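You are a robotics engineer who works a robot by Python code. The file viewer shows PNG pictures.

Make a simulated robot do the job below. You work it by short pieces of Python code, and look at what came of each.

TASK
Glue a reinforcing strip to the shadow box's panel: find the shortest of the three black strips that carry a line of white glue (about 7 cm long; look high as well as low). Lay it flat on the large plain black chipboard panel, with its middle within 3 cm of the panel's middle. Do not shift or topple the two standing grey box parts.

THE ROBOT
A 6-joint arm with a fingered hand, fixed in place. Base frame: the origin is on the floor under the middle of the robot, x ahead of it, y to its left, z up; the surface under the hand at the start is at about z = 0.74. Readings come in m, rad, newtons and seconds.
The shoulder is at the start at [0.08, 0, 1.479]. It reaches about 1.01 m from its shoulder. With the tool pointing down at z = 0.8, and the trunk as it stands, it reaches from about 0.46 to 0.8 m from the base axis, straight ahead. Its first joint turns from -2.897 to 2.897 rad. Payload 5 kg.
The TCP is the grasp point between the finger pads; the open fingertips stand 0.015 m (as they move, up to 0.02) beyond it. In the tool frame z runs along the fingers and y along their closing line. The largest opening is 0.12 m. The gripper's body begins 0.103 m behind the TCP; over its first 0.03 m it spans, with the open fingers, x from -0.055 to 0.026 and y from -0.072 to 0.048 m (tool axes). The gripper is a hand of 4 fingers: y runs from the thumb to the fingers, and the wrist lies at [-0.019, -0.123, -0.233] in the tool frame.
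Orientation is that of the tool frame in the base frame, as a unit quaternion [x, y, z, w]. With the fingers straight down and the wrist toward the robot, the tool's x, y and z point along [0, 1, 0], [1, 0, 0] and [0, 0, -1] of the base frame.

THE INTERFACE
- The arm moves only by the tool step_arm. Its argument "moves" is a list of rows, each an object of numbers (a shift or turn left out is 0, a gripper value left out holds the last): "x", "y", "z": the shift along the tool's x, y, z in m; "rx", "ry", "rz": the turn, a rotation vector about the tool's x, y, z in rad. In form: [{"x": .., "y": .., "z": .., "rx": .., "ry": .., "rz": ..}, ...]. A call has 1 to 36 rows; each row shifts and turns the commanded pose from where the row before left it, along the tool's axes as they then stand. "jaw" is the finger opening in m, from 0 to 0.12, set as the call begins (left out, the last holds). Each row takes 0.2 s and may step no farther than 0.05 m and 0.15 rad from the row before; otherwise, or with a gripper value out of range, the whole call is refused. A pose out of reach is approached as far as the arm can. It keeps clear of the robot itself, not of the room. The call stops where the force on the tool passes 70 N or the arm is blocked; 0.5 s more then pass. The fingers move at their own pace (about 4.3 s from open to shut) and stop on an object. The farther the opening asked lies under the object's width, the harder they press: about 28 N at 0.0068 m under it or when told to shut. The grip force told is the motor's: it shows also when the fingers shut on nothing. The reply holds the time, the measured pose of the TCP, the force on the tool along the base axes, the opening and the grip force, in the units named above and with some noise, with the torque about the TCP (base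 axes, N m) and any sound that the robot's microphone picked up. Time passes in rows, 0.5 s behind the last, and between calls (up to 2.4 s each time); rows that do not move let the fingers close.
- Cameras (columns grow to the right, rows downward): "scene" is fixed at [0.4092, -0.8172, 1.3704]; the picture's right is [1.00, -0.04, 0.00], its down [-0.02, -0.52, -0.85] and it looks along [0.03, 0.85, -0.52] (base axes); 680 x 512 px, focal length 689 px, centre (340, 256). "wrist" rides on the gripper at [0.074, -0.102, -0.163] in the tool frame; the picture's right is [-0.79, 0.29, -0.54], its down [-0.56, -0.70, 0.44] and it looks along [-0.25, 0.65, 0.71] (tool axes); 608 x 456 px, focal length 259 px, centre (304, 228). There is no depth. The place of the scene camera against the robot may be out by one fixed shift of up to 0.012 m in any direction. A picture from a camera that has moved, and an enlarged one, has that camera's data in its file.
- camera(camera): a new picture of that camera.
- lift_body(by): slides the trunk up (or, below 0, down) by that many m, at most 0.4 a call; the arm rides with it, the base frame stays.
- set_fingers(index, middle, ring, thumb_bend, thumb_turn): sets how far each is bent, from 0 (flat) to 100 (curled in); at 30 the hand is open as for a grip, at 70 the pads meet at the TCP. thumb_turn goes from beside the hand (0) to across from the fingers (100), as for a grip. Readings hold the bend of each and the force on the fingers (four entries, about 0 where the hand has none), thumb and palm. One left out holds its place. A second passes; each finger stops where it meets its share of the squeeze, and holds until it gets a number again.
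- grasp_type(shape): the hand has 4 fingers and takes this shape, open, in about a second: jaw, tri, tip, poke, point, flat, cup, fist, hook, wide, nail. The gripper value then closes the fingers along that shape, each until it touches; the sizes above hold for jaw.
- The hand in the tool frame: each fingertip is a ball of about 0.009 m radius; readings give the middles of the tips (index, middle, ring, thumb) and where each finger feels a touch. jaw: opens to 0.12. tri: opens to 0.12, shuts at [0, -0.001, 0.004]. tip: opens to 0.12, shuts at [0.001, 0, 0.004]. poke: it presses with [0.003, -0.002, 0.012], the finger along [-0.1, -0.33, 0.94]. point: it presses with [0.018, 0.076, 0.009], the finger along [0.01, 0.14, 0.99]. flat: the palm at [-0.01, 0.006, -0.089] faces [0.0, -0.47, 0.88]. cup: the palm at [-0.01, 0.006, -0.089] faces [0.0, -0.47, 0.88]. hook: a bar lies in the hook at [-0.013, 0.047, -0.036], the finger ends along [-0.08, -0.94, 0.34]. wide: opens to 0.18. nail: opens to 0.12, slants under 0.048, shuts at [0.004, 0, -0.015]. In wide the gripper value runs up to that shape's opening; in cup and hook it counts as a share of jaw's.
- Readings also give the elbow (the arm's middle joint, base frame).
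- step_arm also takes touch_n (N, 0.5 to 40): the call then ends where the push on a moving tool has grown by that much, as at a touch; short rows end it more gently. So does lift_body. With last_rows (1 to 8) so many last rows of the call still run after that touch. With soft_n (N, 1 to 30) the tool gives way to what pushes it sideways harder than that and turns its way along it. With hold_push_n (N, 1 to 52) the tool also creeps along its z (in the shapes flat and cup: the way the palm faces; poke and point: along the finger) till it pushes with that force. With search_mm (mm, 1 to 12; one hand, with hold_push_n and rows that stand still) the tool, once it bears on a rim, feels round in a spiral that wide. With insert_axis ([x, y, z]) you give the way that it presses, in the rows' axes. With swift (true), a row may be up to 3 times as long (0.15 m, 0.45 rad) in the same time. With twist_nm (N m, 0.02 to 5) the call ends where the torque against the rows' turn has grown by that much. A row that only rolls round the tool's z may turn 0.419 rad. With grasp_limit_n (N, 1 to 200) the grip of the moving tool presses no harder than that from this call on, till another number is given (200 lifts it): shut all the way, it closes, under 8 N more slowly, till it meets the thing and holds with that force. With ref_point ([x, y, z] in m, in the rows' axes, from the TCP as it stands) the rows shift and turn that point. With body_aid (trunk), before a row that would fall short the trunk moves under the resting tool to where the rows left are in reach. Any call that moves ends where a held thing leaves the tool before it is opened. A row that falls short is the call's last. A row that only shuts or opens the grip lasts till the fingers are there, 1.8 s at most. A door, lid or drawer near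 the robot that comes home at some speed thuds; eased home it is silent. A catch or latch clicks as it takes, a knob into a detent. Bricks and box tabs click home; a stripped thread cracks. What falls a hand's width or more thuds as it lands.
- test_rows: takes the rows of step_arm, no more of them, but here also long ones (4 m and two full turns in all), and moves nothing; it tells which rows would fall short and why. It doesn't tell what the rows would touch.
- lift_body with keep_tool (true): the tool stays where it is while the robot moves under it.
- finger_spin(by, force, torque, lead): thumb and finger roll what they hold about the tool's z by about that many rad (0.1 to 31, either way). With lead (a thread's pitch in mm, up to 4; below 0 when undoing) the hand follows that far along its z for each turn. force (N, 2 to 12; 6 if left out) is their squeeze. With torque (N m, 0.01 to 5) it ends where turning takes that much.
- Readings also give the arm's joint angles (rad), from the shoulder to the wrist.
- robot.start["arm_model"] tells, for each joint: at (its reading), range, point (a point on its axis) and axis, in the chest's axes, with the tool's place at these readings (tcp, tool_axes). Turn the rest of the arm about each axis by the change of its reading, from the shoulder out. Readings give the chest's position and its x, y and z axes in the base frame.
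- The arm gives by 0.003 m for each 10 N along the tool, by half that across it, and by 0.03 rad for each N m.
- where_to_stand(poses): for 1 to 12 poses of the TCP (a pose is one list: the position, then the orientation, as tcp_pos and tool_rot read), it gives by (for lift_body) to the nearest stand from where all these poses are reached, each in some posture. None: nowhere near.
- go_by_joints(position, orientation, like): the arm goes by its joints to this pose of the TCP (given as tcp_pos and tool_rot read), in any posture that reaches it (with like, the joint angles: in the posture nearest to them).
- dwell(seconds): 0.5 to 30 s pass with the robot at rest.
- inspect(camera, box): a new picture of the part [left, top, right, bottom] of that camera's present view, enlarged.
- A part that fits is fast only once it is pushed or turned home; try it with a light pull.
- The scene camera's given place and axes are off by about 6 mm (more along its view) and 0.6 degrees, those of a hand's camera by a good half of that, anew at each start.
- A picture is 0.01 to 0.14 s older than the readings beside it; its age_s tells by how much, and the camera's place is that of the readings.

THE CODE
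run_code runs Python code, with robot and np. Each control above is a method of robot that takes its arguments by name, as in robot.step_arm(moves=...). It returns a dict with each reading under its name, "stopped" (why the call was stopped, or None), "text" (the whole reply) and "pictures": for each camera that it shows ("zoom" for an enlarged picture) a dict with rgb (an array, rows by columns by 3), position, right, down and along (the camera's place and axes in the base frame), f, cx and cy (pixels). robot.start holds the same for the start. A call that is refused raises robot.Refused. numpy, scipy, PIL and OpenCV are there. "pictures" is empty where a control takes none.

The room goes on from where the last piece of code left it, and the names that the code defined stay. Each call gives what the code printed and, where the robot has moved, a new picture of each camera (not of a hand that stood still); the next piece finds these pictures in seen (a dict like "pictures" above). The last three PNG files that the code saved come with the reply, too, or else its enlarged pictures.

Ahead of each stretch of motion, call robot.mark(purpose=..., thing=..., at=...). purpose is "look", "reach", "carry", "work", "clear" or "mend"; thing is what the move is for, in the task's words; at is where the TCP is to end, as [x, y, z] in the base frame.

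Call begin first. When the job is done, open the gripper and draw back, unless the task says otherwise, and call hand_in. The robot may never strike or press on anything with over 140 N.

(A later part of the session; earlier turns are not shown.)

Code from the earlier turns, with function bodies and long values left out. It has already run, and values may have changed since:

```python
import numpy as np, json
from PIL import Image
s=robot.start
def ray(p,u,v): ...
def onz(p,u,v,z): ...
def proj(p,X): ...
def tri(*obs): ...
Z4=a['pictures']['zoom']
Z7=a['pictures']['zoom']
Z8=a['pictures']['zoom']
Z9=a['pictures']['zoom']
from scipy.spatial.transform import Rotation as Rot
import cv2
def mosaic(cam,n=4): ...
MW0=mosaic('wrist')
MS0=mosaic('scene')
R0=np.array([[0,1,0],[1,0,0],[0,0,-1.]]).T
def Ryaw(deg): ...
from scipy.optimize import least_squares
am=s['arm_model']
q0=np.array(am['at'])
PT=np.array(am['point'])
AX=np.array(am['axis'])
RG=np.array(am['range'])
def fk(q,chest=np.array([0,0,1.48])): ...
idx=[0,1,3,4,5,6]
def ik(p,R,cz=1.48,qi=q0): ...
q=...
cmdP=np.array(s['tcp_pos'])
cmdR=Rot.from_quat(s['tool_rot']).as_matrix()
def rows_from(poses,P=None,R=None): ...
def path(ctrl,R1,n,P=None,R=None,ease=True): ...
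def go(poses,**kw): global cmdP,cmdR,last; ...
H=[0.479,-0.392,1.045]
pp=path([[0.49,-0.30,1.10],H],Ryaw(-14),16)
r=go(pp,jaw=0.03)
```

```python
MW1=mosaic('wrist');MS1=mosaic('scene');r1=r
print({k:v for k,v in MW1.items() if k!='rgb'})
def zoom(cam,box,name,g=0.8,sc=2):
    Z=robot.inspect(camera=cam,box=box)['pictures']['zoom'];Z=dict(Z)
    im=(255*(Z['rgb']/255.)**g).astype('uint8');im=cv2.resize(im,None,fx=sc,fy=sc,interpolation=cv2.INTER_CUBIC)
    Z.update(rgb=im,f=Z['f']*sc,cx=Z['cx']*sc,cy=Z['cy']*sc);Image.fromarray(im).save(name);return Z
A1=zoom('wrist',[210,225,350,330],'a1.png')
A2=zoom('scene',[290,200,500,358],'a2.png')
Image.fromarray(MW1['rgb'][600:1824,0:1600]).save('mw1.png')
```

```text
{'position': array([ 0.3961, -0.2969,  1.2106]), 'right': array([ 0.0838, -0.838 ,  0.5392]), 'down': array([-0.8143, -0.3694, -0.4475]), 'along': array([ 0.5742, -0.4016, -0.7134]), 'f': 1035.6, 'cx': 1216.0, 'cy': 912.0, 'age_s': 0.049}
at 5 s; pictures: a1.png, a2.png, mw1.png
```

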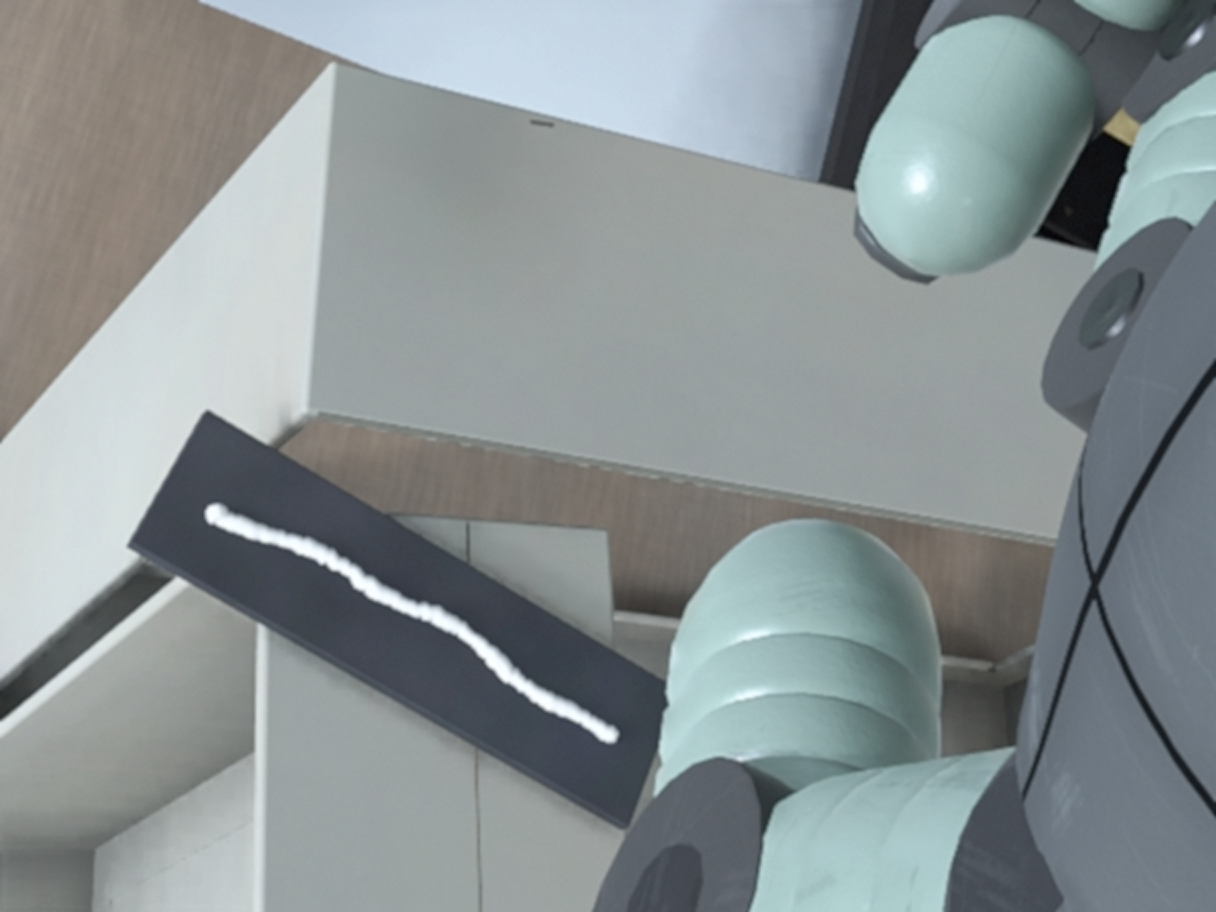

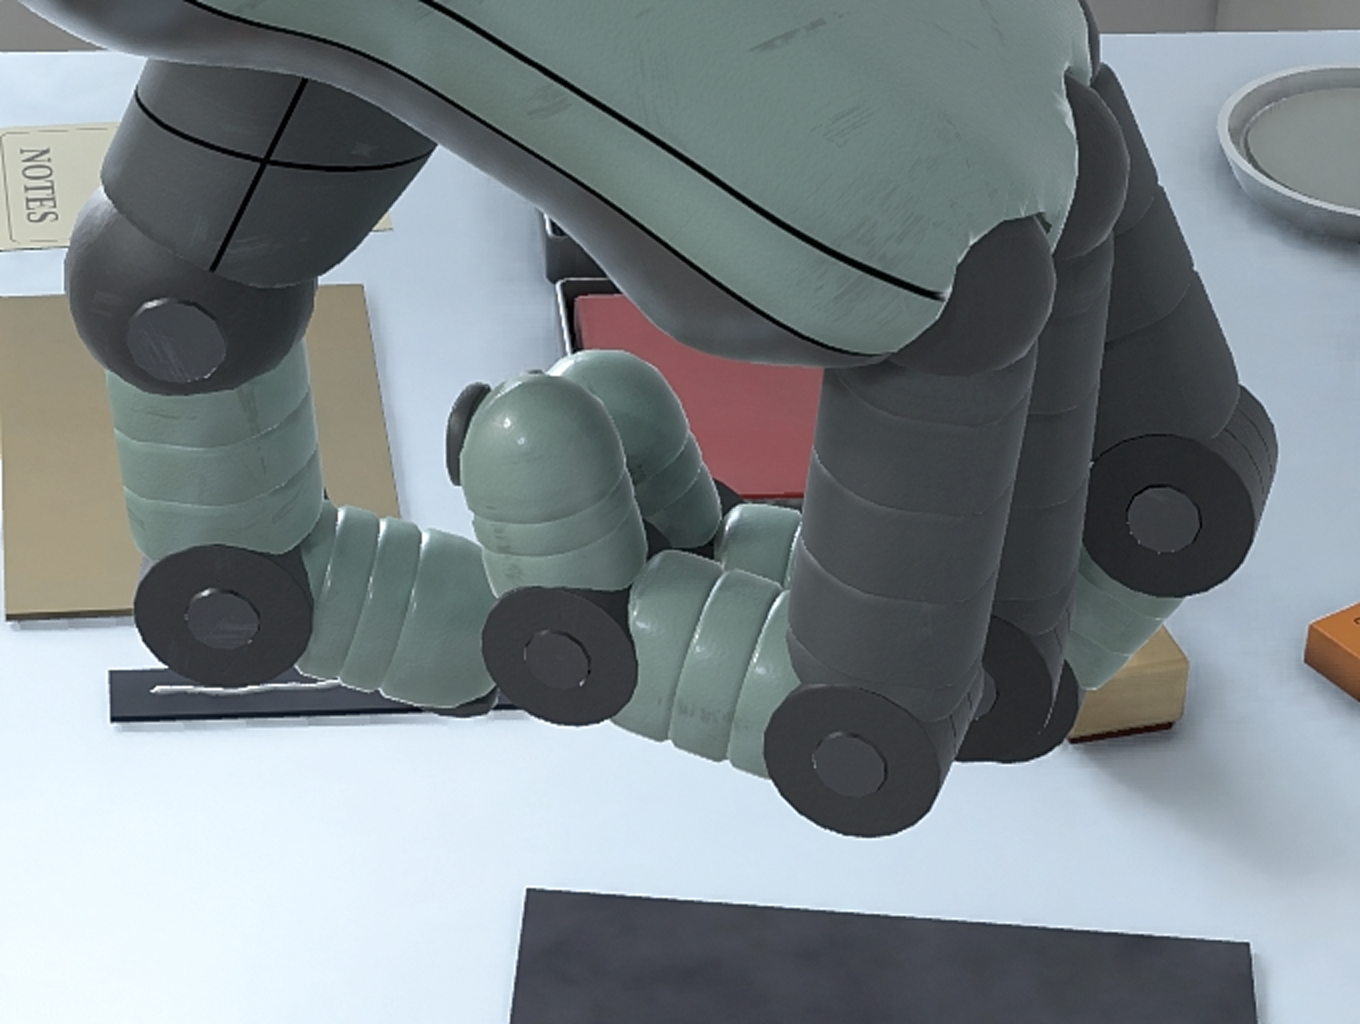

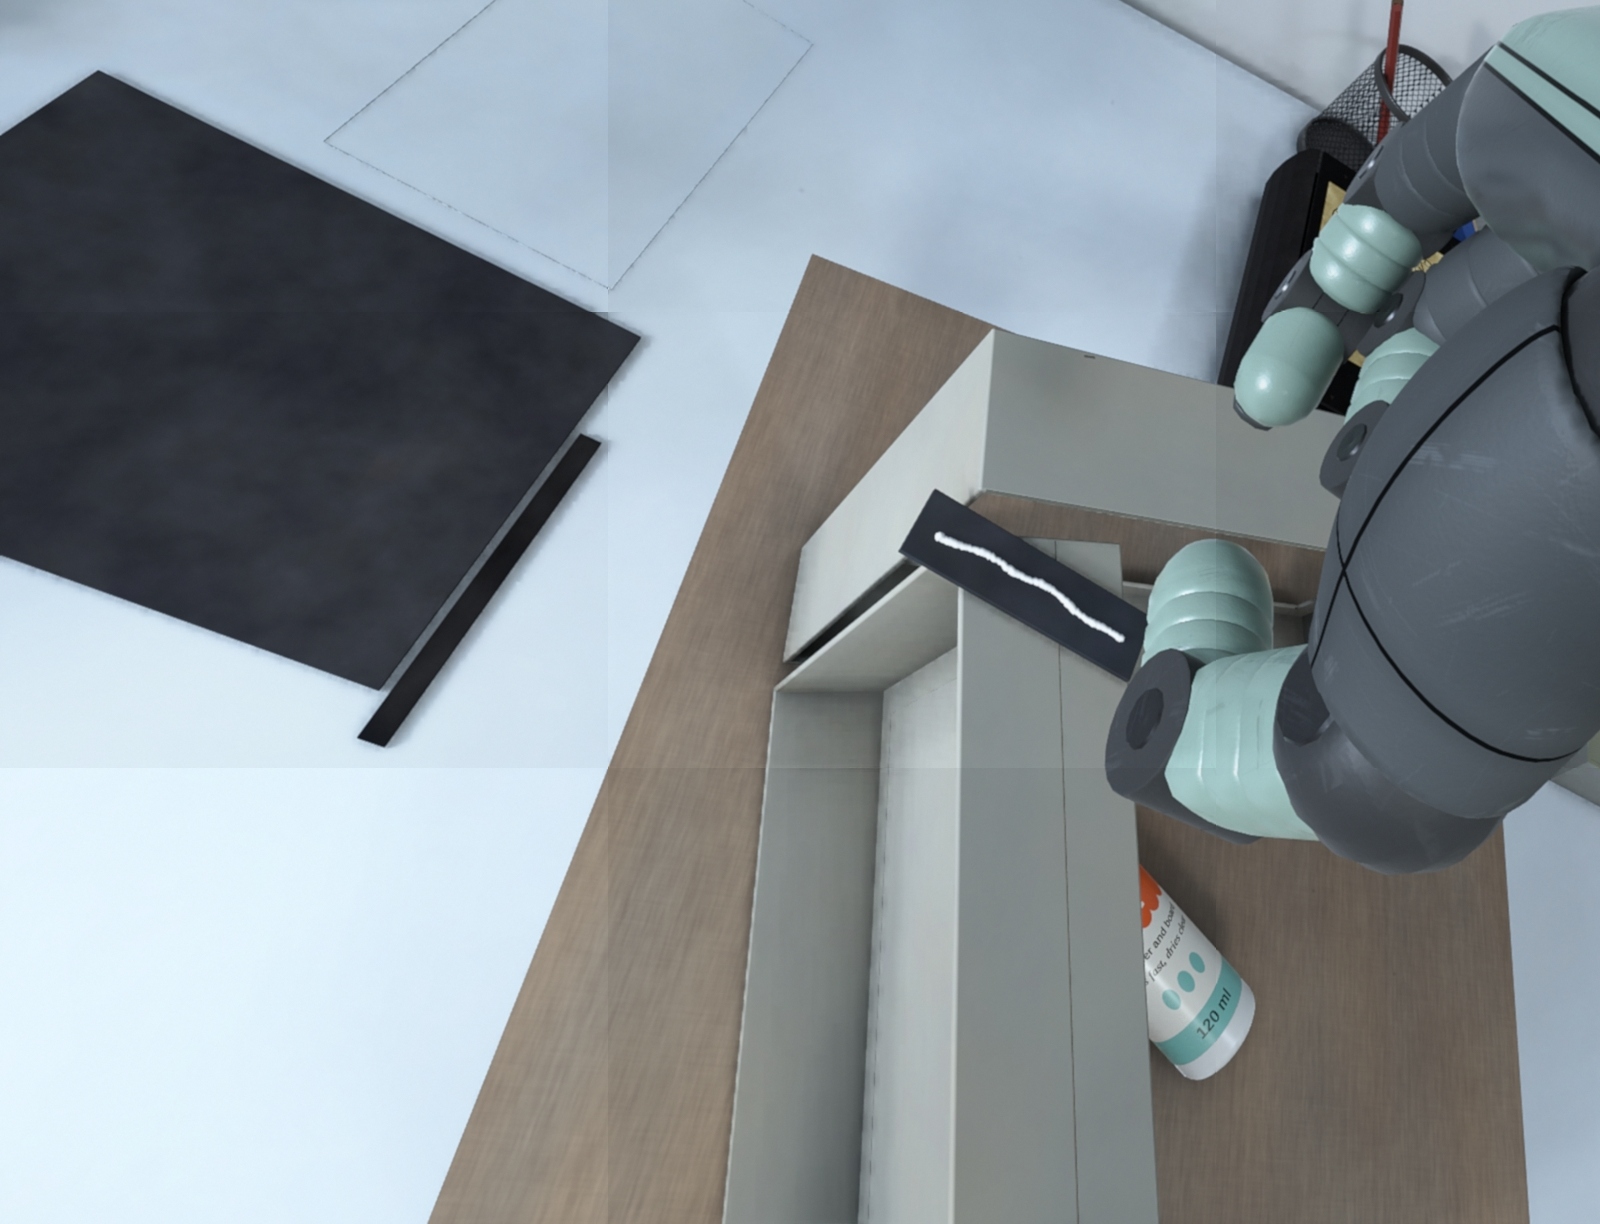

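```python
w0=lambda u,v:('w0',MW0,u,v+700);s0=lambda u,v:('s',MS0,u+1000,v+760);w1=lambda u,v:('w1',MW1,u,v+600)
a1=lambda u,v:('w1',A1,u,v);z7=lambda u,v:('s',Z7,u,v);z8=lambda u,v:('w0',Z8,u,v);z4=lambda u,v:('w0',Z4,u,v)
OB={'p1':[w0(927,777),s0(486,589)],'p2':[w0(1094,507),s0(932,622),w1(99,70)],'p3':[w0(1354,719),w1(641,337)],'p4':[w0(1253,1020),w1(381,689)],
'n1':[w0(1245,1059),w1(358,738)],'n2':[w0(1258,1068),w1(384,746)],'n3':[w0(1341,816),w1(601,442)],'n4':[w0(1331,808),w1(581,433)],
'c1':[w0(78,841),s0(159,223)],'c2':[w0(324,560),s0(384,215)],'c3':[w0(682,713),s0(415,409)],'c4':[w0(523,989),s0(163,419)],
'no1':[w0(61,418),s0(386,108)],'no2':[w0(262,498),s0(402,181)],'lg1':[w0(667,913),s0(257,466)],'lg2':[w0(870,532),s0(687,452)],
'cl':[w0(1194,557),s0(992,758),w1(325,141)],
'b2a':[z8(189,402),a1(308,411),z7(404,129)],'b2b':[z8(161,217),a1(333,63),s0(874,733)],'b2m':[z8(218,242),a1(541,123),s0(915,828)],
'b2c':[z4(38,202),w1(802,548)],'b2d':[z4(35,329),w1(783,659)],'b1bot':[z4(31,356),w1(774,688)],
'sA':[z8(156,397),a1(208,409),z7(380,97)],'sB':[a1(131,542),z7(245,78)],'sC':[a1(628,822),z7(166,442)],
'g1':[a1(216,514),z7(294,117),z8(170,450)],'g2':[a1(609,735),z7(244,411)],'b1a':[a1(607,531),z7(447,400)],'b1s':[a1(468,522),z7(389,293)]}
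def tipw(r,i): return np.array(r['tcp_pos'])+Rot.from_quat(r['tool_rot']).as_matrix()@np.array(r['fingertips'][i])
KN=[(tipw(s,3),('s',Z9,151,191)),(tipw(s,2),('s',Z9,501,207)),(tipw(r1,0),a1(945,185)),(tipw(r1,3),a1(810,648))]
for X,o in KN: print(proj(o[1],X),o[2:])
def bundle(OB,KN,views):
    names=list(OB);X0=np.array([tri(*[o[1:] for o in OB[n]])[0] for n in names]);nv=len(views);nc=12+6*nv
    def cam(x,k,P):
        Rc=np.array([P['right'],P['down'],P['along']]).T
        e=x[:6] if k=='s' else x[6:12]+(x[12+6*views.index(k):18+6*views.index(k)] if k in views else 0)
        R2=Rc@Rot.from_rotvec(e[3:]).as_matrix();Q=dict(P);Q.update(position=P['position']+Rc@e[:3],right=R2[:,0],down=R2[:,1],along=R2[:,2]);return Q
    sg=np.r_[[.009]*3,[.008]*3,[.003]*3,[.005]*3,([.0005]*3+[.0015]*3)*nv]
    def f(x):
        res=[x[:nc]/sg]
        for n,X in zip(names,x[nc:].reshape(-1,3)):
            for k,P,u,v in OB[n]: res.append((proj(cam(x,k,P),X)-[u,v])/(P['f']/(2756 if k=='s' else 1035)*1.0))
        for X,(k,P,u,v) in KN: res.append((proj(cam(x,k,P),X)-[u,v])/P['f']*np.linalg.norm(X-P['position'])/0.001)
        return np.concatenate(res)
    o=least_squares(f,np.r_[np.zeros(nc),X0.ravel()],x_scale=0.01,loss='soft_l1',f_scale=2)
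    print('cost',o.cost,len(o.fun)-len(o.x),'cams',o.x[:nc].reshape(-1,6),'kn',o.fun[-2*len(KN):])
    C=np.linalg.inv(o.jac.T@o.jac);sd=np.sqrt(np.diag(C))[nc:].reshape(-1,3)
    PTS=dict(zip(names,o.x[nc:].reshape(-1,3)))
    for n,d in zip(names,sd):print(n,PTS[n],d)
    return PTS,(lambda k,P:cam(o.x,k,P))
PTS,CAM=bundle(OB,KN,['w0','w1'])
```

```text
[192.1863 209.8654] (151, 191)
[544.362 225.675] (501, 207)
[933.0441 212.9111] (945, 185)
[784.8527 688.1778] (810, 648)
cost 13.326037901796052 52 cams [[ 0.0122  0.0003 -0.0011 -0.0086  0.0052 -0.0003]
 [-0.0004  0.0019 -0.001   0.0003 -0.0032  0.0022]
 [ 0.0001 -0.0002  0.      0.0002 -0.0001 -0.    ]
 [-0.0001  0.0003 -0.0001 -0.0002 -0.0002  0.0002]] kn [ 0.1811 -0.3429  0.7207 -0.1393  0.1296  0.3151 -0.7102  0.7044]
p1 [ 0.5016 -0.0374  0.7418] [0.0016 0.0011 0.0017]
p2 [ 0.6589 -0.0633  0.7426] [0.0018 0.0012 0.0017]
p3 [ 0.6268 -0.2698  0.741 ] [0.0018 0.0011 0.002 ]
p4 [ 0.4688 -0.245   0.7414] [0.0015 0.001  0.0018]
n1 [ 0.4531 -0.2457  0.7407] [0.0015 0.001  0.0018]
n2 [ 0.4519 -0.2538  0.7414] [0.0015 0.001  0.0018]
n3 [ 0.5747 -0.2736  0.7422] [0.0016 0.001  0.0019]
n4 [ 0.5758 -0.2655  0.7426] [0.0016 0.001  0.0019]
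c1 [0.3784 0.2213 0.7432] [0.0017 0.0016 0.0022]
c2 [0.4776 0.2243 0.7432] [0.0018 0.0016 0.0021]
c3 [0.4826 0.0754 0.7428] [0.0016 0.0013 0.0018]
c4 [0.3835 0.0721 0.7429] [0.0016 0.0012 0.0019]
no1 [0.4832 0.3263 0.7409] [0.0019 0.002  0.0025]
no2 [0.4875 0.2569 0.7414] [0.0018 0.0017 0.0022]
lg1 [0.4195 0.0392 0.7431] [0.0016 0.0012 0.0018]
lg2 [0.5864 0.0427 0.7427] [0.0017 0.0013 0.0017]
cl [ 0.6639 -0.1335  0.742 ] [0.0018 0.0011 0.0017]
b2a [ 0.5068 -0.3707  0.9614] [0.001  0.0008 0.0014]
b2b [ 0.5551 -0.3634  0.9611] [0.001  0.0008 0.0013]
b2m [ 0.5578 -0.3937  0.9615] [0.0011 0.0009 0.0014]
b2c [ 0.5548 -0.3633  0.742 ] [0.0017 0.0011 0.0022]
b2d [ 0.5072 -0.3699  0.7434] [0.0016 0.0011 0.0022]
b1bot [ 0.4964 -0.3702  0.7419] [0.0016 0.0011 0.0022]
sA [ 0.5049 -0.3599  0.9575] [0.0009 0.0008 0.0013]
sB [ 0.4868 -0.3552  0.9574] [0.0009 0.0008 0.0014]
sC [ 0.47   -0.4228  0.9575] [0.0009 0.001  0.0014]
g1 [ 0.4926 -0.364   0.958 ] [0.0009 0.0008 0.0014]
g2 [ 0.48   -0.4184  0.9579] [0.0009 0.0009 0.0014]
b1a [ 0.5065 -0.4153  0.9556] [0.001  0.0009 0.0014]
b1s [ 0.5017 -0.3959  0.9557] [0.001  0.0009 0.0014]
at 5 s; pictures: none, as the robot has not moved
```

```python
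SC=(PTS['sA']+PTS['sC'])/2;U=PTS['sB']-PTS['sC'];U[2]=0;L=np.linalg.norm(U);U/=L;N=np.array([U[1],-U[0],0])
yaw=np.degrees(np.arctan2(-U[1],-U[0]));PC=np.mean([PTS[k] for k in ['p1','p2','p3','p4']],0)
print(SC,U,L,yaw,PC)
H2=SC-0.002*U;H2[2]=0.997
pp=path([[H2[0],H2[1],1.04],H2],Ryaw(yaw),15)
t=robot.test_rows(moves=rows_from(pp+[([H2[0],H2[1],0.96],Ryaw(yaw)),([H2[0],H2[1],1.01],Ryaw(yaw)),([PC[0],PC[1],0.98],Ryaw(-99)),([PC[0],PC[1],0.755],Ryaw(-99))]))['text'];print(t)
t=robot.test_rows(moves=rows_from(pp+[([H2[0],H2[1],0.96],Ryaw(yaw))]))['text']
if t.startswith('every row'):
    robot.mark(purpose='reach',thing='shortest black strip with glue',at=[float(SC[0]),float(SC[1]),0.964])
    r=robot.grasp_type(shape='tip');print(r['fingertips'],r['opening'])
    r=go(pp,jaw=0.083)
```

```text
[ 0.4875 -0.3914  0.9575] [0.2416 0.9704 0.    ] 0.0696540175464541 -103.97951049676448 [ 0.564  -0.1539  0.7417]
every row is in reach
fingertips at the last pose, as now bent (base frame): [[0.564, -0.178, 0.77], [0.553, -0.148, 0.811], [0.532, -0.14, 0.82], [0.571, -0.129, 0.771]]
[[0.0004, 0.0688, 0.0034], [-0.0126, -0.0048, -0.0561], [-0.0325, -0.0081, -0.0652], [0.0009, -0.0692, 0.003]] 0.1098
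t: 9.1
tcp_pos: [0.4873, -0.3923, 0.9976]
tool_rot: [0.993, -0.122, 0.0, -0.001]
ft_force: [0.5, -0.4, 0.0]
torque: [0.0, 0.02, 0.01]
opening: 0.0851
grasp_force: 0.0
shape: tip
bend: [42.0, 93.0, 95.0, 41.0, 99.0]
finger forces: [0.0, 0.0, 0.0, 0.0, 0.0, 0.1]
fingertips: [[0.0001, 0.0496, 0.0047], [-0.012, -0.0045, -0.0548], [-0.0325, -0.0081, -0.0652], [0.0005, -0.0517, 0.0044]]
joint angles: [0.574, 0.351, 0.0, 1.695, -0.616, -1.763, 1.03]
elbow: [0.2268, -0.0958, 1.1086]
joints allow a turn about the tool's z of: [0.524, -2.793]
trunk travel left (down, up): [-0.758, 0.082]
chest position: [-0.0011, 0.0, 1.4801]
chest axes: [[1.0, 0.0, -0.0001], [0.0, 1.0, 0.0002], [0.0001, -0.0002, 1.0]]
at 9 s; pictures: scene, wrist
```

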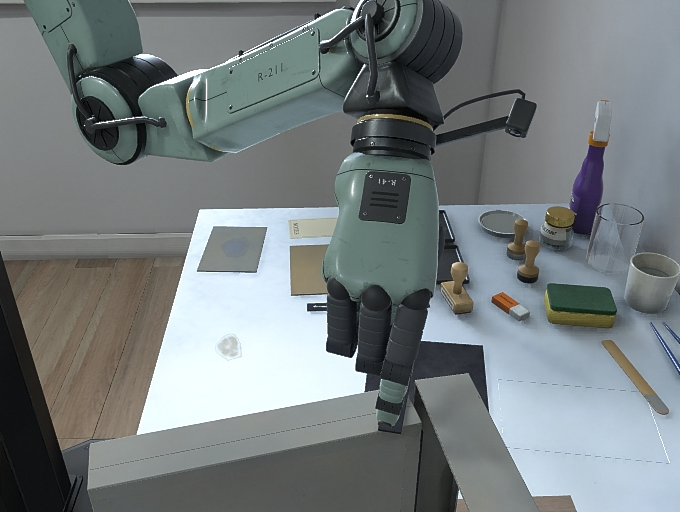

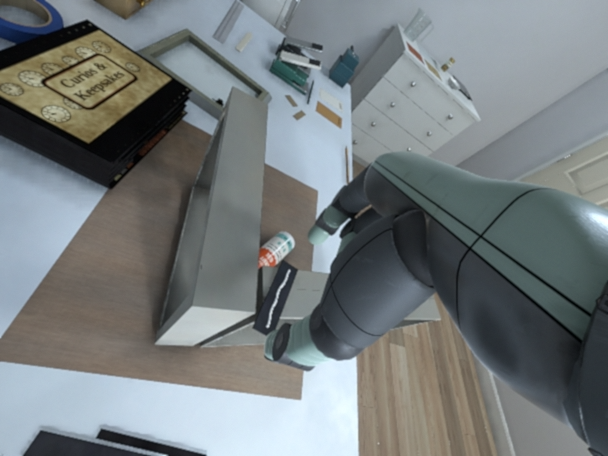

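```python
r2=r
B1=zoom('wrist',[180,215,380,365],'b1.png')
B2=zoom('scene',[340,360,450,443],'b2.png')
MW2=mosaic('wrist');Image.fromarray(MW2['rgb'][840:1824,0:1400]).save('mw2.png')
for k in ['sA','sB','sC','g1','g2','b1a','b2a','b2b','b2m']:print(k,proj(CAM('w2',B1),PTS[k]))
print('tips',proj(CAM('w2',B1),tipw(r2,0)),proj(CAM('w2',B1),tipw(r2,3)),proj(CAM('s',B2),tipw(r2,0)))
for k in ['p3','n3','n4','b2c','b2d','b1bot']:print(k,proj(CAM('w2',MW2),PTS[k])-[0,840])
```

```text
sA [447.2104 664.1168]
sB [564.0891 730.5255]
sC [721.7748 315.3553]
g1 [538.0555 653.3783]
g2 [666.8469 319.6226]
b1a [506.0311 289.3076]
b2a [462.3512 572.2892]
b2b [ 75.7532 533.4307]
b2m [135.1153 295.938 ]
tips [824.6251 121.4283] [583.1886 781.415 ] [602.6908 651.2055]
p3 [160.2893 867.6498]
n3 [405.6786 863.3156]
n4 [384.5555 901.019 ]
b2c [620.0894 528.2115]
b2d [772.5847 534.4046]
b1bot [802.4945 539.7742]
at 9 s; pictures: b1.png, b2.png, mw2.png
```

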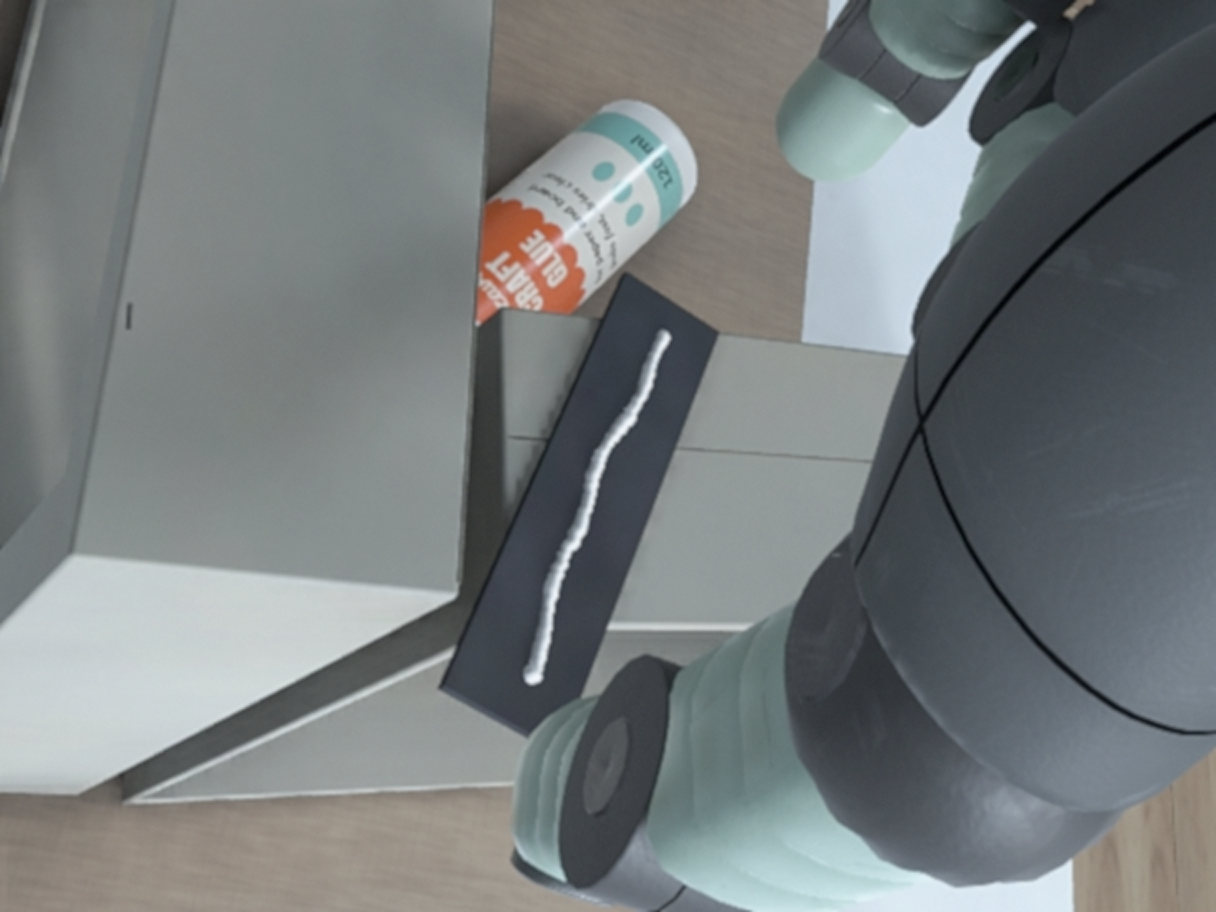

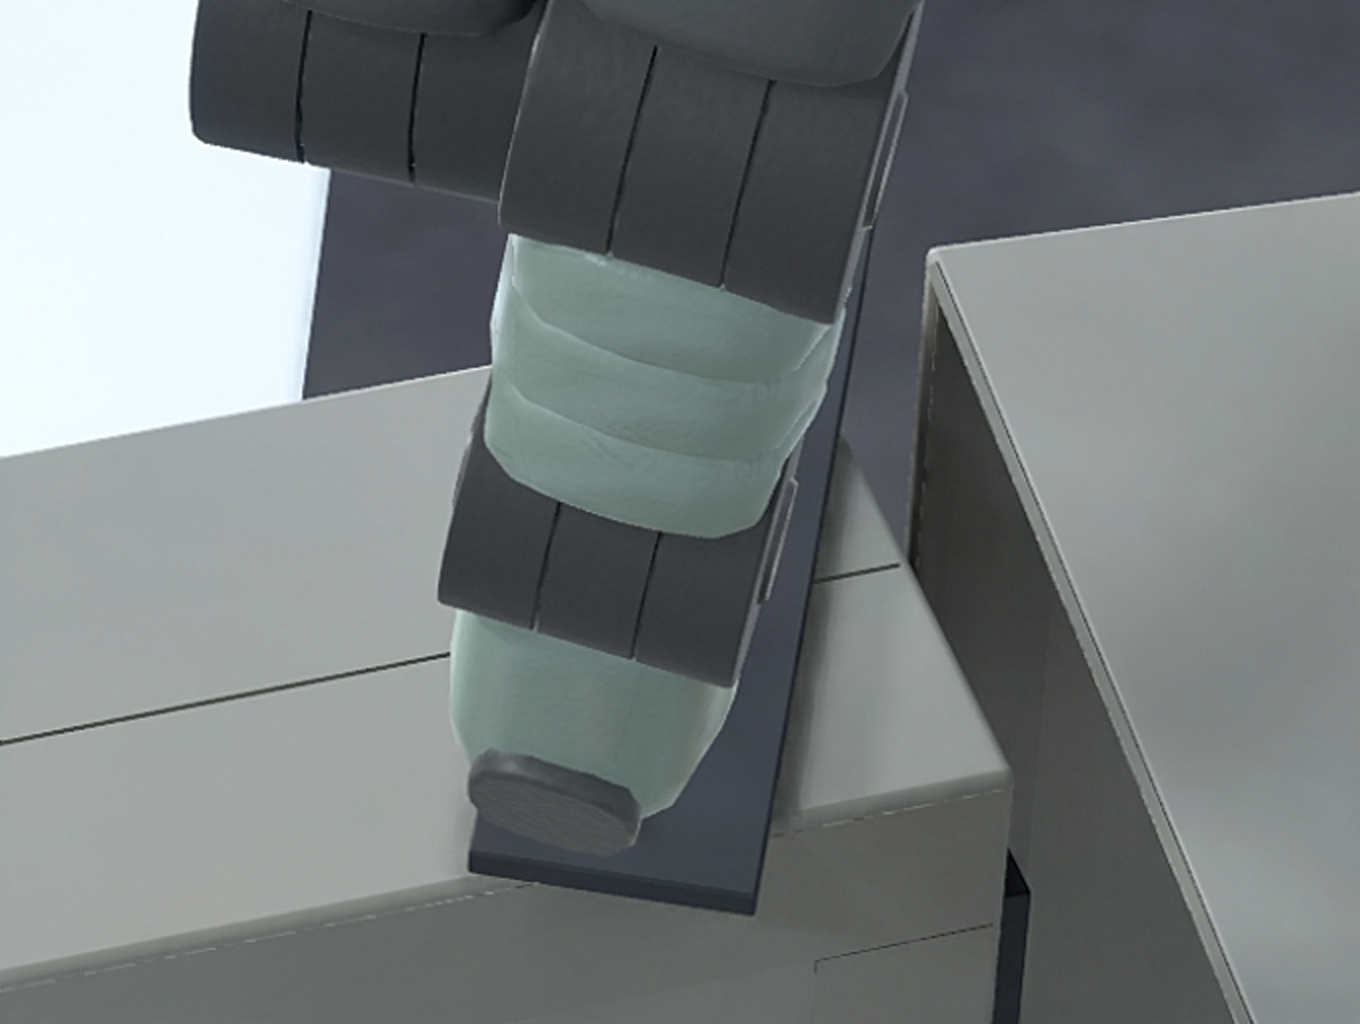

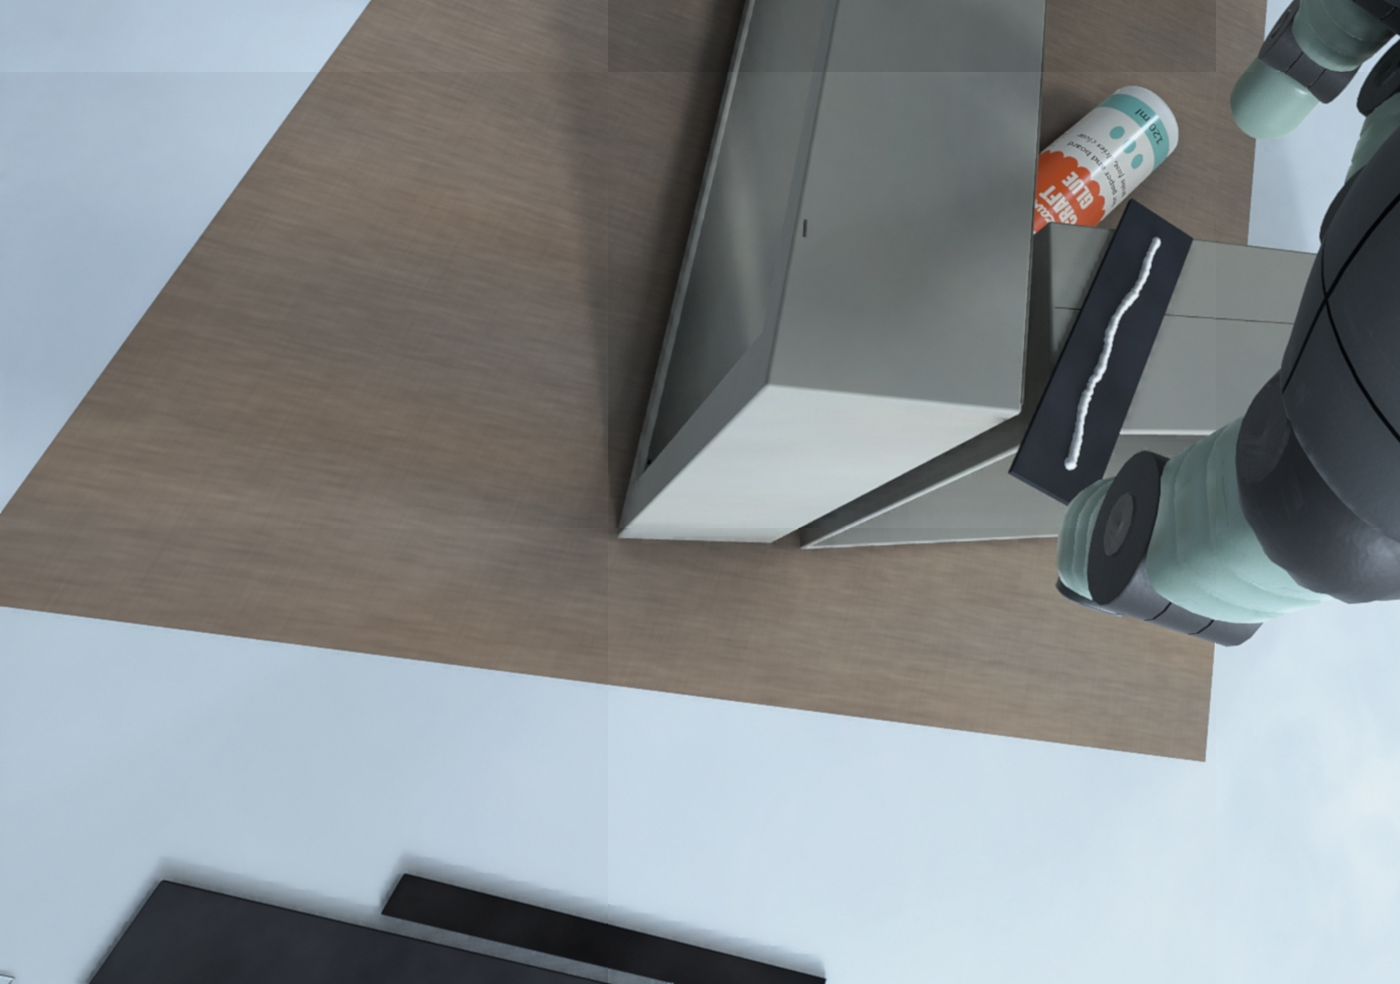

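```python
b1=lambda u,v:('w2',B1,u,v);w2=lambda u,v:('w2',MW2,u,v+840);b2=lambda u,v:('s',B2,u,v)
OB2={k:list(v) for k,v in OB.items()}
for k,o in {'sA':b1(442,685),'sC':b1(719,333),'g1':b1(534,676),'g2':b1(664,338),'b1a':b1(503,308),'b2a':b1(458,594),'b2b':b1(73,554),'b2m':b1(130,316),'b1s':b1(508,437),
 'p3':w2(162,881),'n3':w2(405,875),'n4':w2(382,913),'b2c':w2(618,538),'b2d':w2(772,543),'b1bot':w2(801,549)}.items():OB2[k].append(o)
OB2['sD']=[b1(626,272),b2(755,893)]
KN2=KN+[(tipw(r2,0),b1(831,128))]
PT2,CAM=bundle(OB2,KN2,['w0','w1','w2'])
print('tips',proj(CAM('w2',B1),tipw(r2,0)),proj(CAM('w2',B1),tipw(r2,3)),proj(CAM('s',B2),tipw(r2,0)))
print(tipw(r2,0),tipw(r2,3),cmdP)
```

```text
cost 20.394912880925414 85 cams [[ 0.0132  0.0012 -0.0008 -0.0073  0.0044 -0.0003]
 [-0.001   0.0007 -0.001   0.0003 -0.0046  0.0023]
 [ 0.0001 -0.0002 -0.      0.0001 -0.0004  0.0003]
 [-0.0003  0.0007  0.0001 -0.001  -0.0001  0.0004]
 [ 0.0002 -0.0005 -0.0001  0.0009  0.0001 -0.0004]] kn [-0.0369 -0.1859  0.4933 -0.0595  1.178   0.8521  0.3254  1.303  -0.3295
  0.8272]
p1 [ 0.5018 -0.0357  0.7409] [0.0008 0.0009 0.0014]
p2 [ 0.6594 -0.0615  0.7416] [0.0011 0.0009 0.0014]
p3 [ 0.6266 -0.2683  0.7405] [0.0009 0.0007 0.0016]
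p4 [ 0.469  -0.2435  0.7404] [0.0007 0.0006 0.0016]
n1 [ 0.4532 -0.2442  0.7397] [0.0007 0.0006 0.0016]
n2 [ 0.4521 -0.2523  0.7404] [0.0007 0.0006 0.0016]
n3 [ 0.5749 -0.2722  0.7411] [0.0008 0.0006 0.0016]
n4 [ 0.5764 -0.264   0.7411] [0.0008 0.0006 0.0016]
c1 [0.3783 0.2233 0.7426] [0.001  0.0013 0.0019]
c2 [0.4776 0.2264 0.7426] [0.0011 0.0014 0.0018]
c3 [0.4827 0.0772 0.7421] [0.0009 0.001  0.0015]
c4 [0.3834 0.0739 0.7422] [0.0009 0.001  0.0016]
no1 [0.4831 0.3285 0.7405] [0.0012 0.0018 0.0021]
no2 [0.4875 0.2591 0.7408] [0.0011 0.0015 0.0019]
lg1 [0.4196 0.0409 0.7424] [0.0008 0.0009 0.0015]
lg2 [0.5866 0.0446 0.7418] [0.001  0.001  0.0015]
cl [ 0.6644 -0.1318  0.7409] [0.001  0.0008 0.0014]
b2a [ 0.5074 -0.3697  0.9603] [0.0005 0.0005 0.001 ]
b2b [ 0.5557 -0.3626  0.9602] [0.0006 0.0005 0.001 ]
b2m [ 0.5585 -0.3928  0.9605] [0.0006 0.0006 0.001 ]
b2c [ 0.5554 -0.362   0.7404] [0.0008 0.0007 0.0017]
b2d [ 0.5076 -0.3688  0.7419] [0.0007 0.0007 0.0017]
b1bot [ 0.4968 -0.369   0.7404] [0.0007 0.0007 0.0017]
sA [ 0.5056 -0.359   0.9564] [0.0005 0.0005 0.001 ]
sB [ 0.4873 -0.3543  0.9564] [0.0005 0.0005 0.001 ]
sC [ 0.4705 -0.422   0.9564] [0.0005 0.0006 0.001 ]
g1 [ 0.4931 -0.3629  0.9569] [0.0005 0.0005 0.001 ]
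g2 [ 0.4805 -0.4175  0.9568] [0.0005 0.0006 0.001 ]
b1a [ 0.5071 -0.4144  0.9545] [0.0005 0.0006 0.001 ]
b1s [ 0.5023 -0.395   0.9546] [0.0005 0.0005 0.001 ]
sD [ 0.4887 -0.4264  0.9565] [0.0005 0.0006 0.001 ]
tips [828.8249 133.4615] [587.9835 797.1579] [595.1768 648.2382]
[ 0.4754 -0.4404  0.9928] [ 0.5003 -0.3422  0.9933] [ 0.487  -0.3933  0.997 ]
at 9 s; pictures: none, as the robot has not moved
```

```python
SC=np.mean([PT2[k] for k in ['sA','sB','sC','sD']],0);PC=np.mean([PT2[k] for k in ['p1','p2','p3','p4']],0)
G=SC-0.003*U+0.0005*N;G[2]=0.9598
robot.mark(purpose='reach',thing='shortest black strip with glue',at=G.tolist())
r=go(path([G],Ryaw(yaw),8),touch_n=3);r3=r
C1=zoom('wrist',[230,200,390,360],'c1.png')
C2=zoom('scene',[340,380,450,463],'c2.png')
print(G,tipw(r3,0),tipw(r3,3))
for k in ['sA','sB','sC','sD','g1','g2','b1a']:print(k,proj(CAM('w2',C1),PT2[k]))
print('tips',proj(CAM('w2',C1),tipw(r3,0)),proj(CAM('w2',C1),tipw(r3,3)),proj(CAM('s',C2),tipw(r3,0)))
```

```text
t: 11.2
tcp_pos: [0.4887, -0.3936, 0.9592]
tool_rot: [0.993, -0.12, 0.0, -0.002]
ft_force: [-0.3, -0.2, 0.5]
torque: [0.0, -0.01, -0.02]
opening: 0.0851
grasp_force: 0.1
shape: tip
bend: [42.0, 93.0, 95.0, 41.0, 99.0]
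finger forces: [0.0, 0.1, 0.1, 0.0, 0.1, 0.0]
fingertips: [[0.0001, 0.0496, 0.0047], [-0.012, -0.0045, -0.0548], [-0.0325, -0.0081, -0.0652], [0.0005, -0.0517, 0.0044]]
joint angles: [0.572, 0.325, 0.0, 1.62, -0.607, -1.679, 1.087]
elbow: [0.2196, -0.0877, 1.1054]
joints allow a turn about the tool's z of: [0.698, -3.142]
trunk travel left (down, up): [-0.758, 0.082]
chest position: [-0.0012, 0.0001, 1.4801]
chest axes: [[1.0, 0.0, 0.0], [0.0, 1.0, 0.0001], [0.0, -0.0001, 1.0]]
[ 0.4878 -0.3934  0.9598] [ 0.477  -0.4418  0.9543] [ 0.5015 -0.3435  0.955 ]
sA [407.4767 690.0347]
sB [531.2002 763.1064]
sC [671.4565 328.452 ]
sD [576.2442 262.7126]
g1 [501.4645 680.7001]
g2 [617.3185 331.2284]
b1a [453.0175 295.4955]
tips [638.0595 212.3399] [411.6521 835.5686] [598.3244 855.945 ]
at 11 s; pictures: scene, wrist, c1.png, c2.png
```

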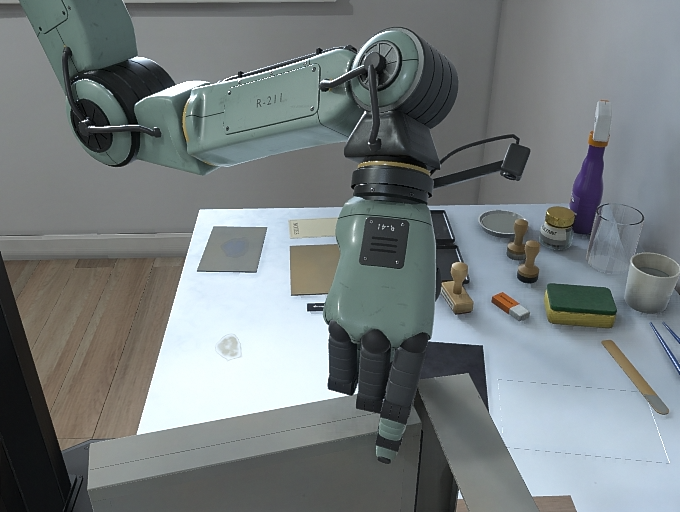

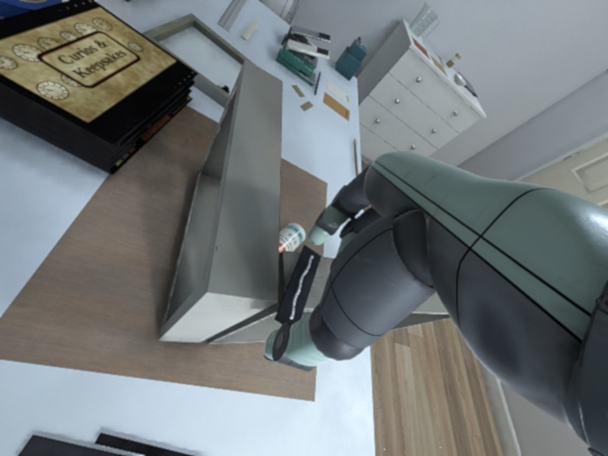

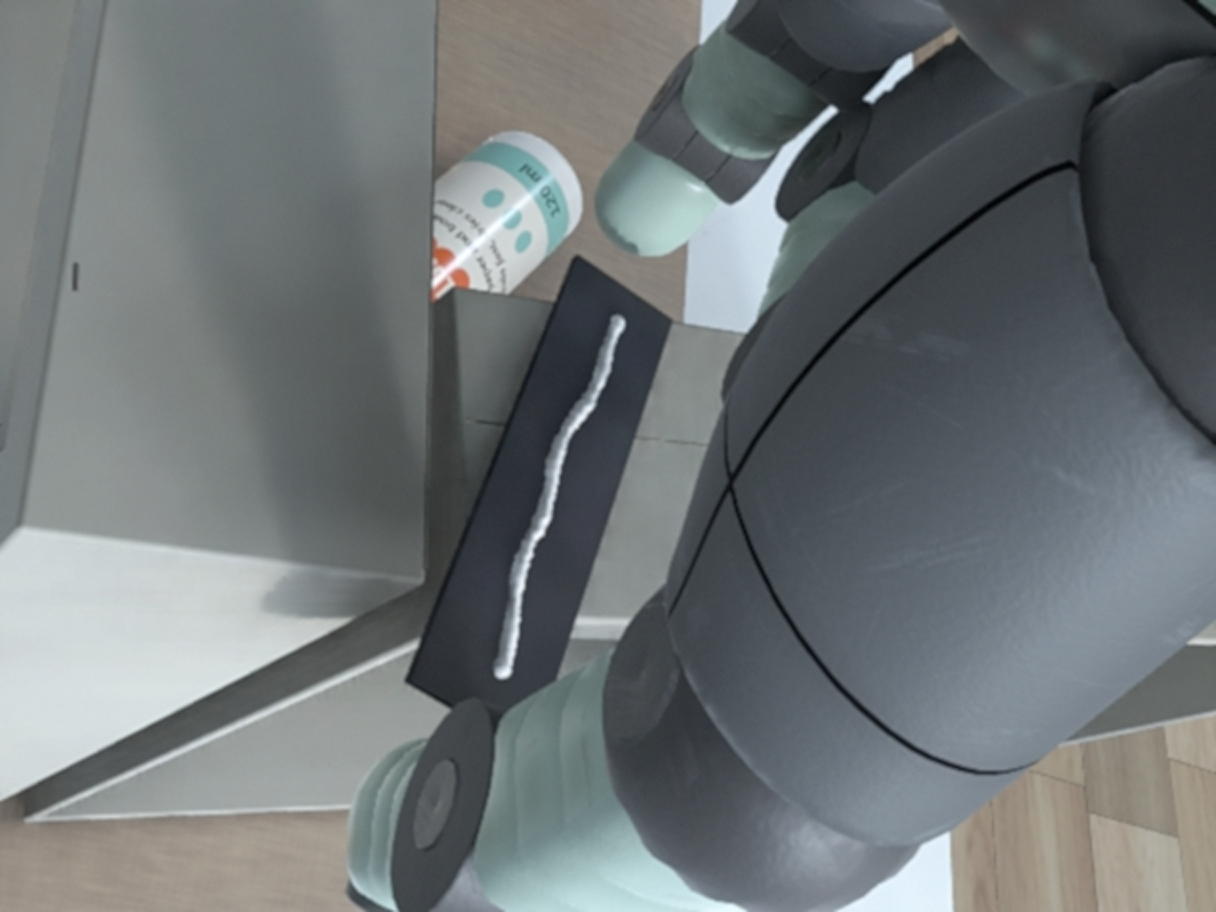

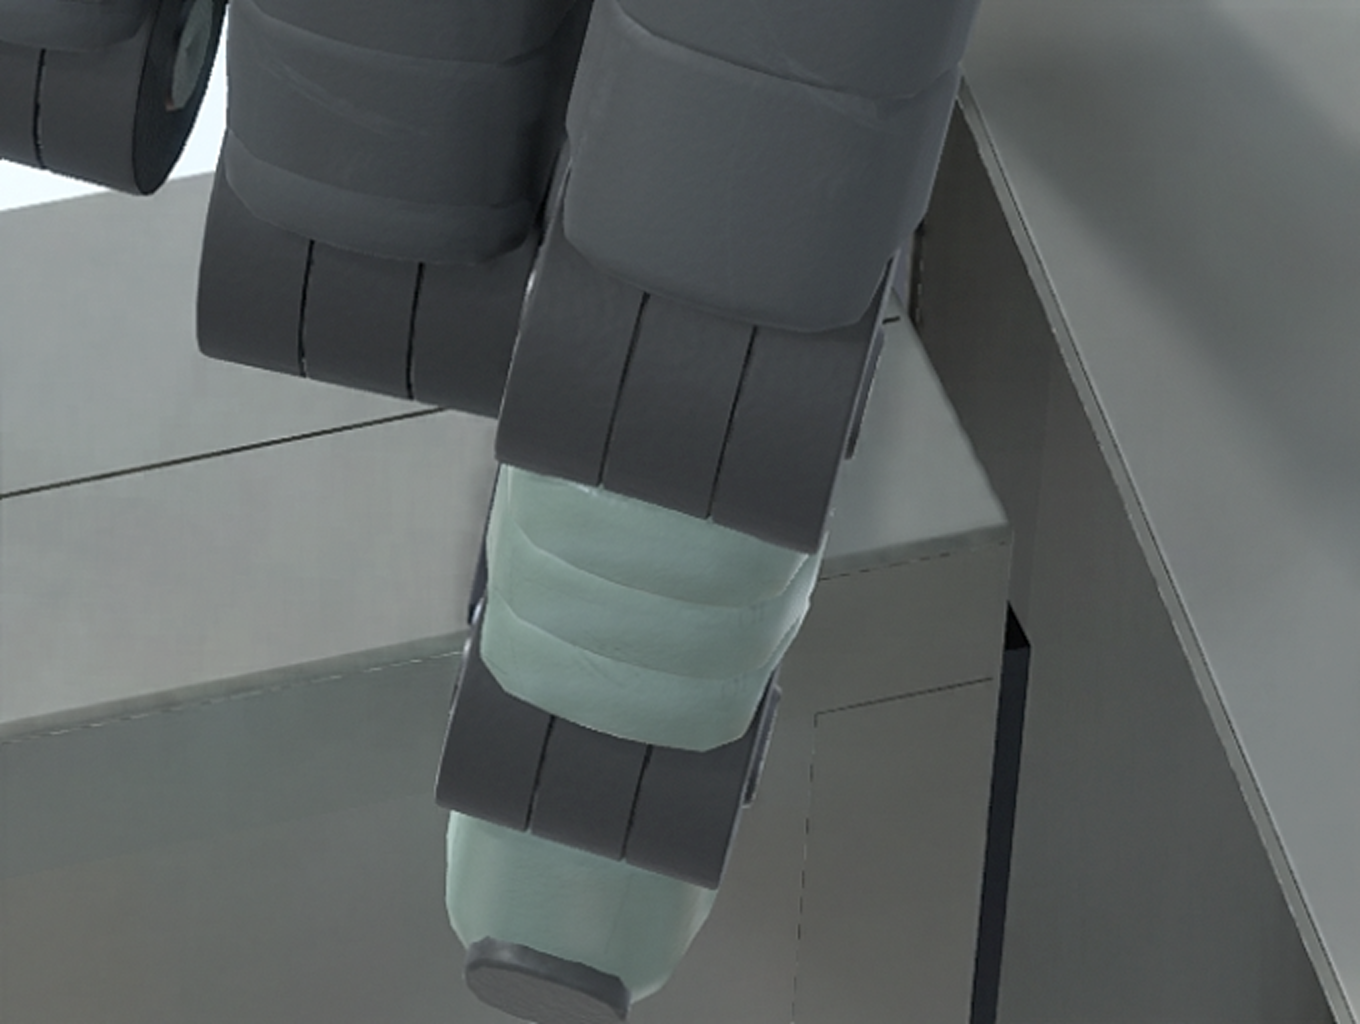

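```python
G2=cmdP+[0,0,0.0007]
r=go([(G2,cmdR)]*7,jaw=0.062,grasp_limit_n=4);r4=r
D1=zoom('wrist',[230,200,390,360],'d1.png')
D2=zoom('scene',[340,380,450,463],'d2.png')
print(tipw(r4,0),tipw(r4,3))
for k in ['sA','sB','sC','sD','g1','g2','b1a']:print(k,proj(CAM('w2',D1),PT2[k]))
```

```text
t: 13.4
tcp_pos: [0.4877, -0.3939, 0.9609]
tool_rot: [0.993, -0.12, 0.001, -0.002]
ft_force: [0.1, 0.9, 0.2]
mean force: [0.15, 0.08, -0.15]
torque: [0.01, 0.0, -0.01]
opening: 0.0671
grasp_force: 4.2
shape: tip
bend: [48.0, 98.0, 100.0, 46.0, 100.0]
finger forces: [3.5, 0.1, 0.0, 0.1, 3.5, 0.0]
fingertips: [[0.0007, 0.0413, 0.0052], [-0.012, -0.0042, -0.0654], [-0.0325, -0.0068, -0.0739], [-0.0004, -0.0446, 0.0038]]
touch: [[-0.0012, 0.0338, 0.0052], -, -, [-0.0002, -0.0356, 0.0038]]
joint angles: [0.572, 0.325, 0.0, 1.62, -0.607, -1.681, 1.087]
elbow: [0.2196, -0.0877, 1.1054]
joints allow a turn about the tool's z of: [0.698, -3.142]
trunk travel left (down, up): [-0.758, 0.082]
chest position: [-0.0011, 0.0001, 1.4801]
chest axes: [[1.0, 0.0, 0.0], [0.0, 1.0, 0.0001], [0.0, -0.0001, 1.0]]
[ 0.4786 -0.4342  0.9555] [ 0.4979 -0.3505  0.9573]
sA [402.9285 695.7728]
sB [527.26   769.1118]
sC [668.9845 332.2308]
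sD [573.4044 266.3237]
g1 [497.4794 686.2911]
g2 [614.5635 335.0692]
b1a [449.5557 299.307 ]
at 13 s; pictures: scene, wrist, d1.png, d2.png
```

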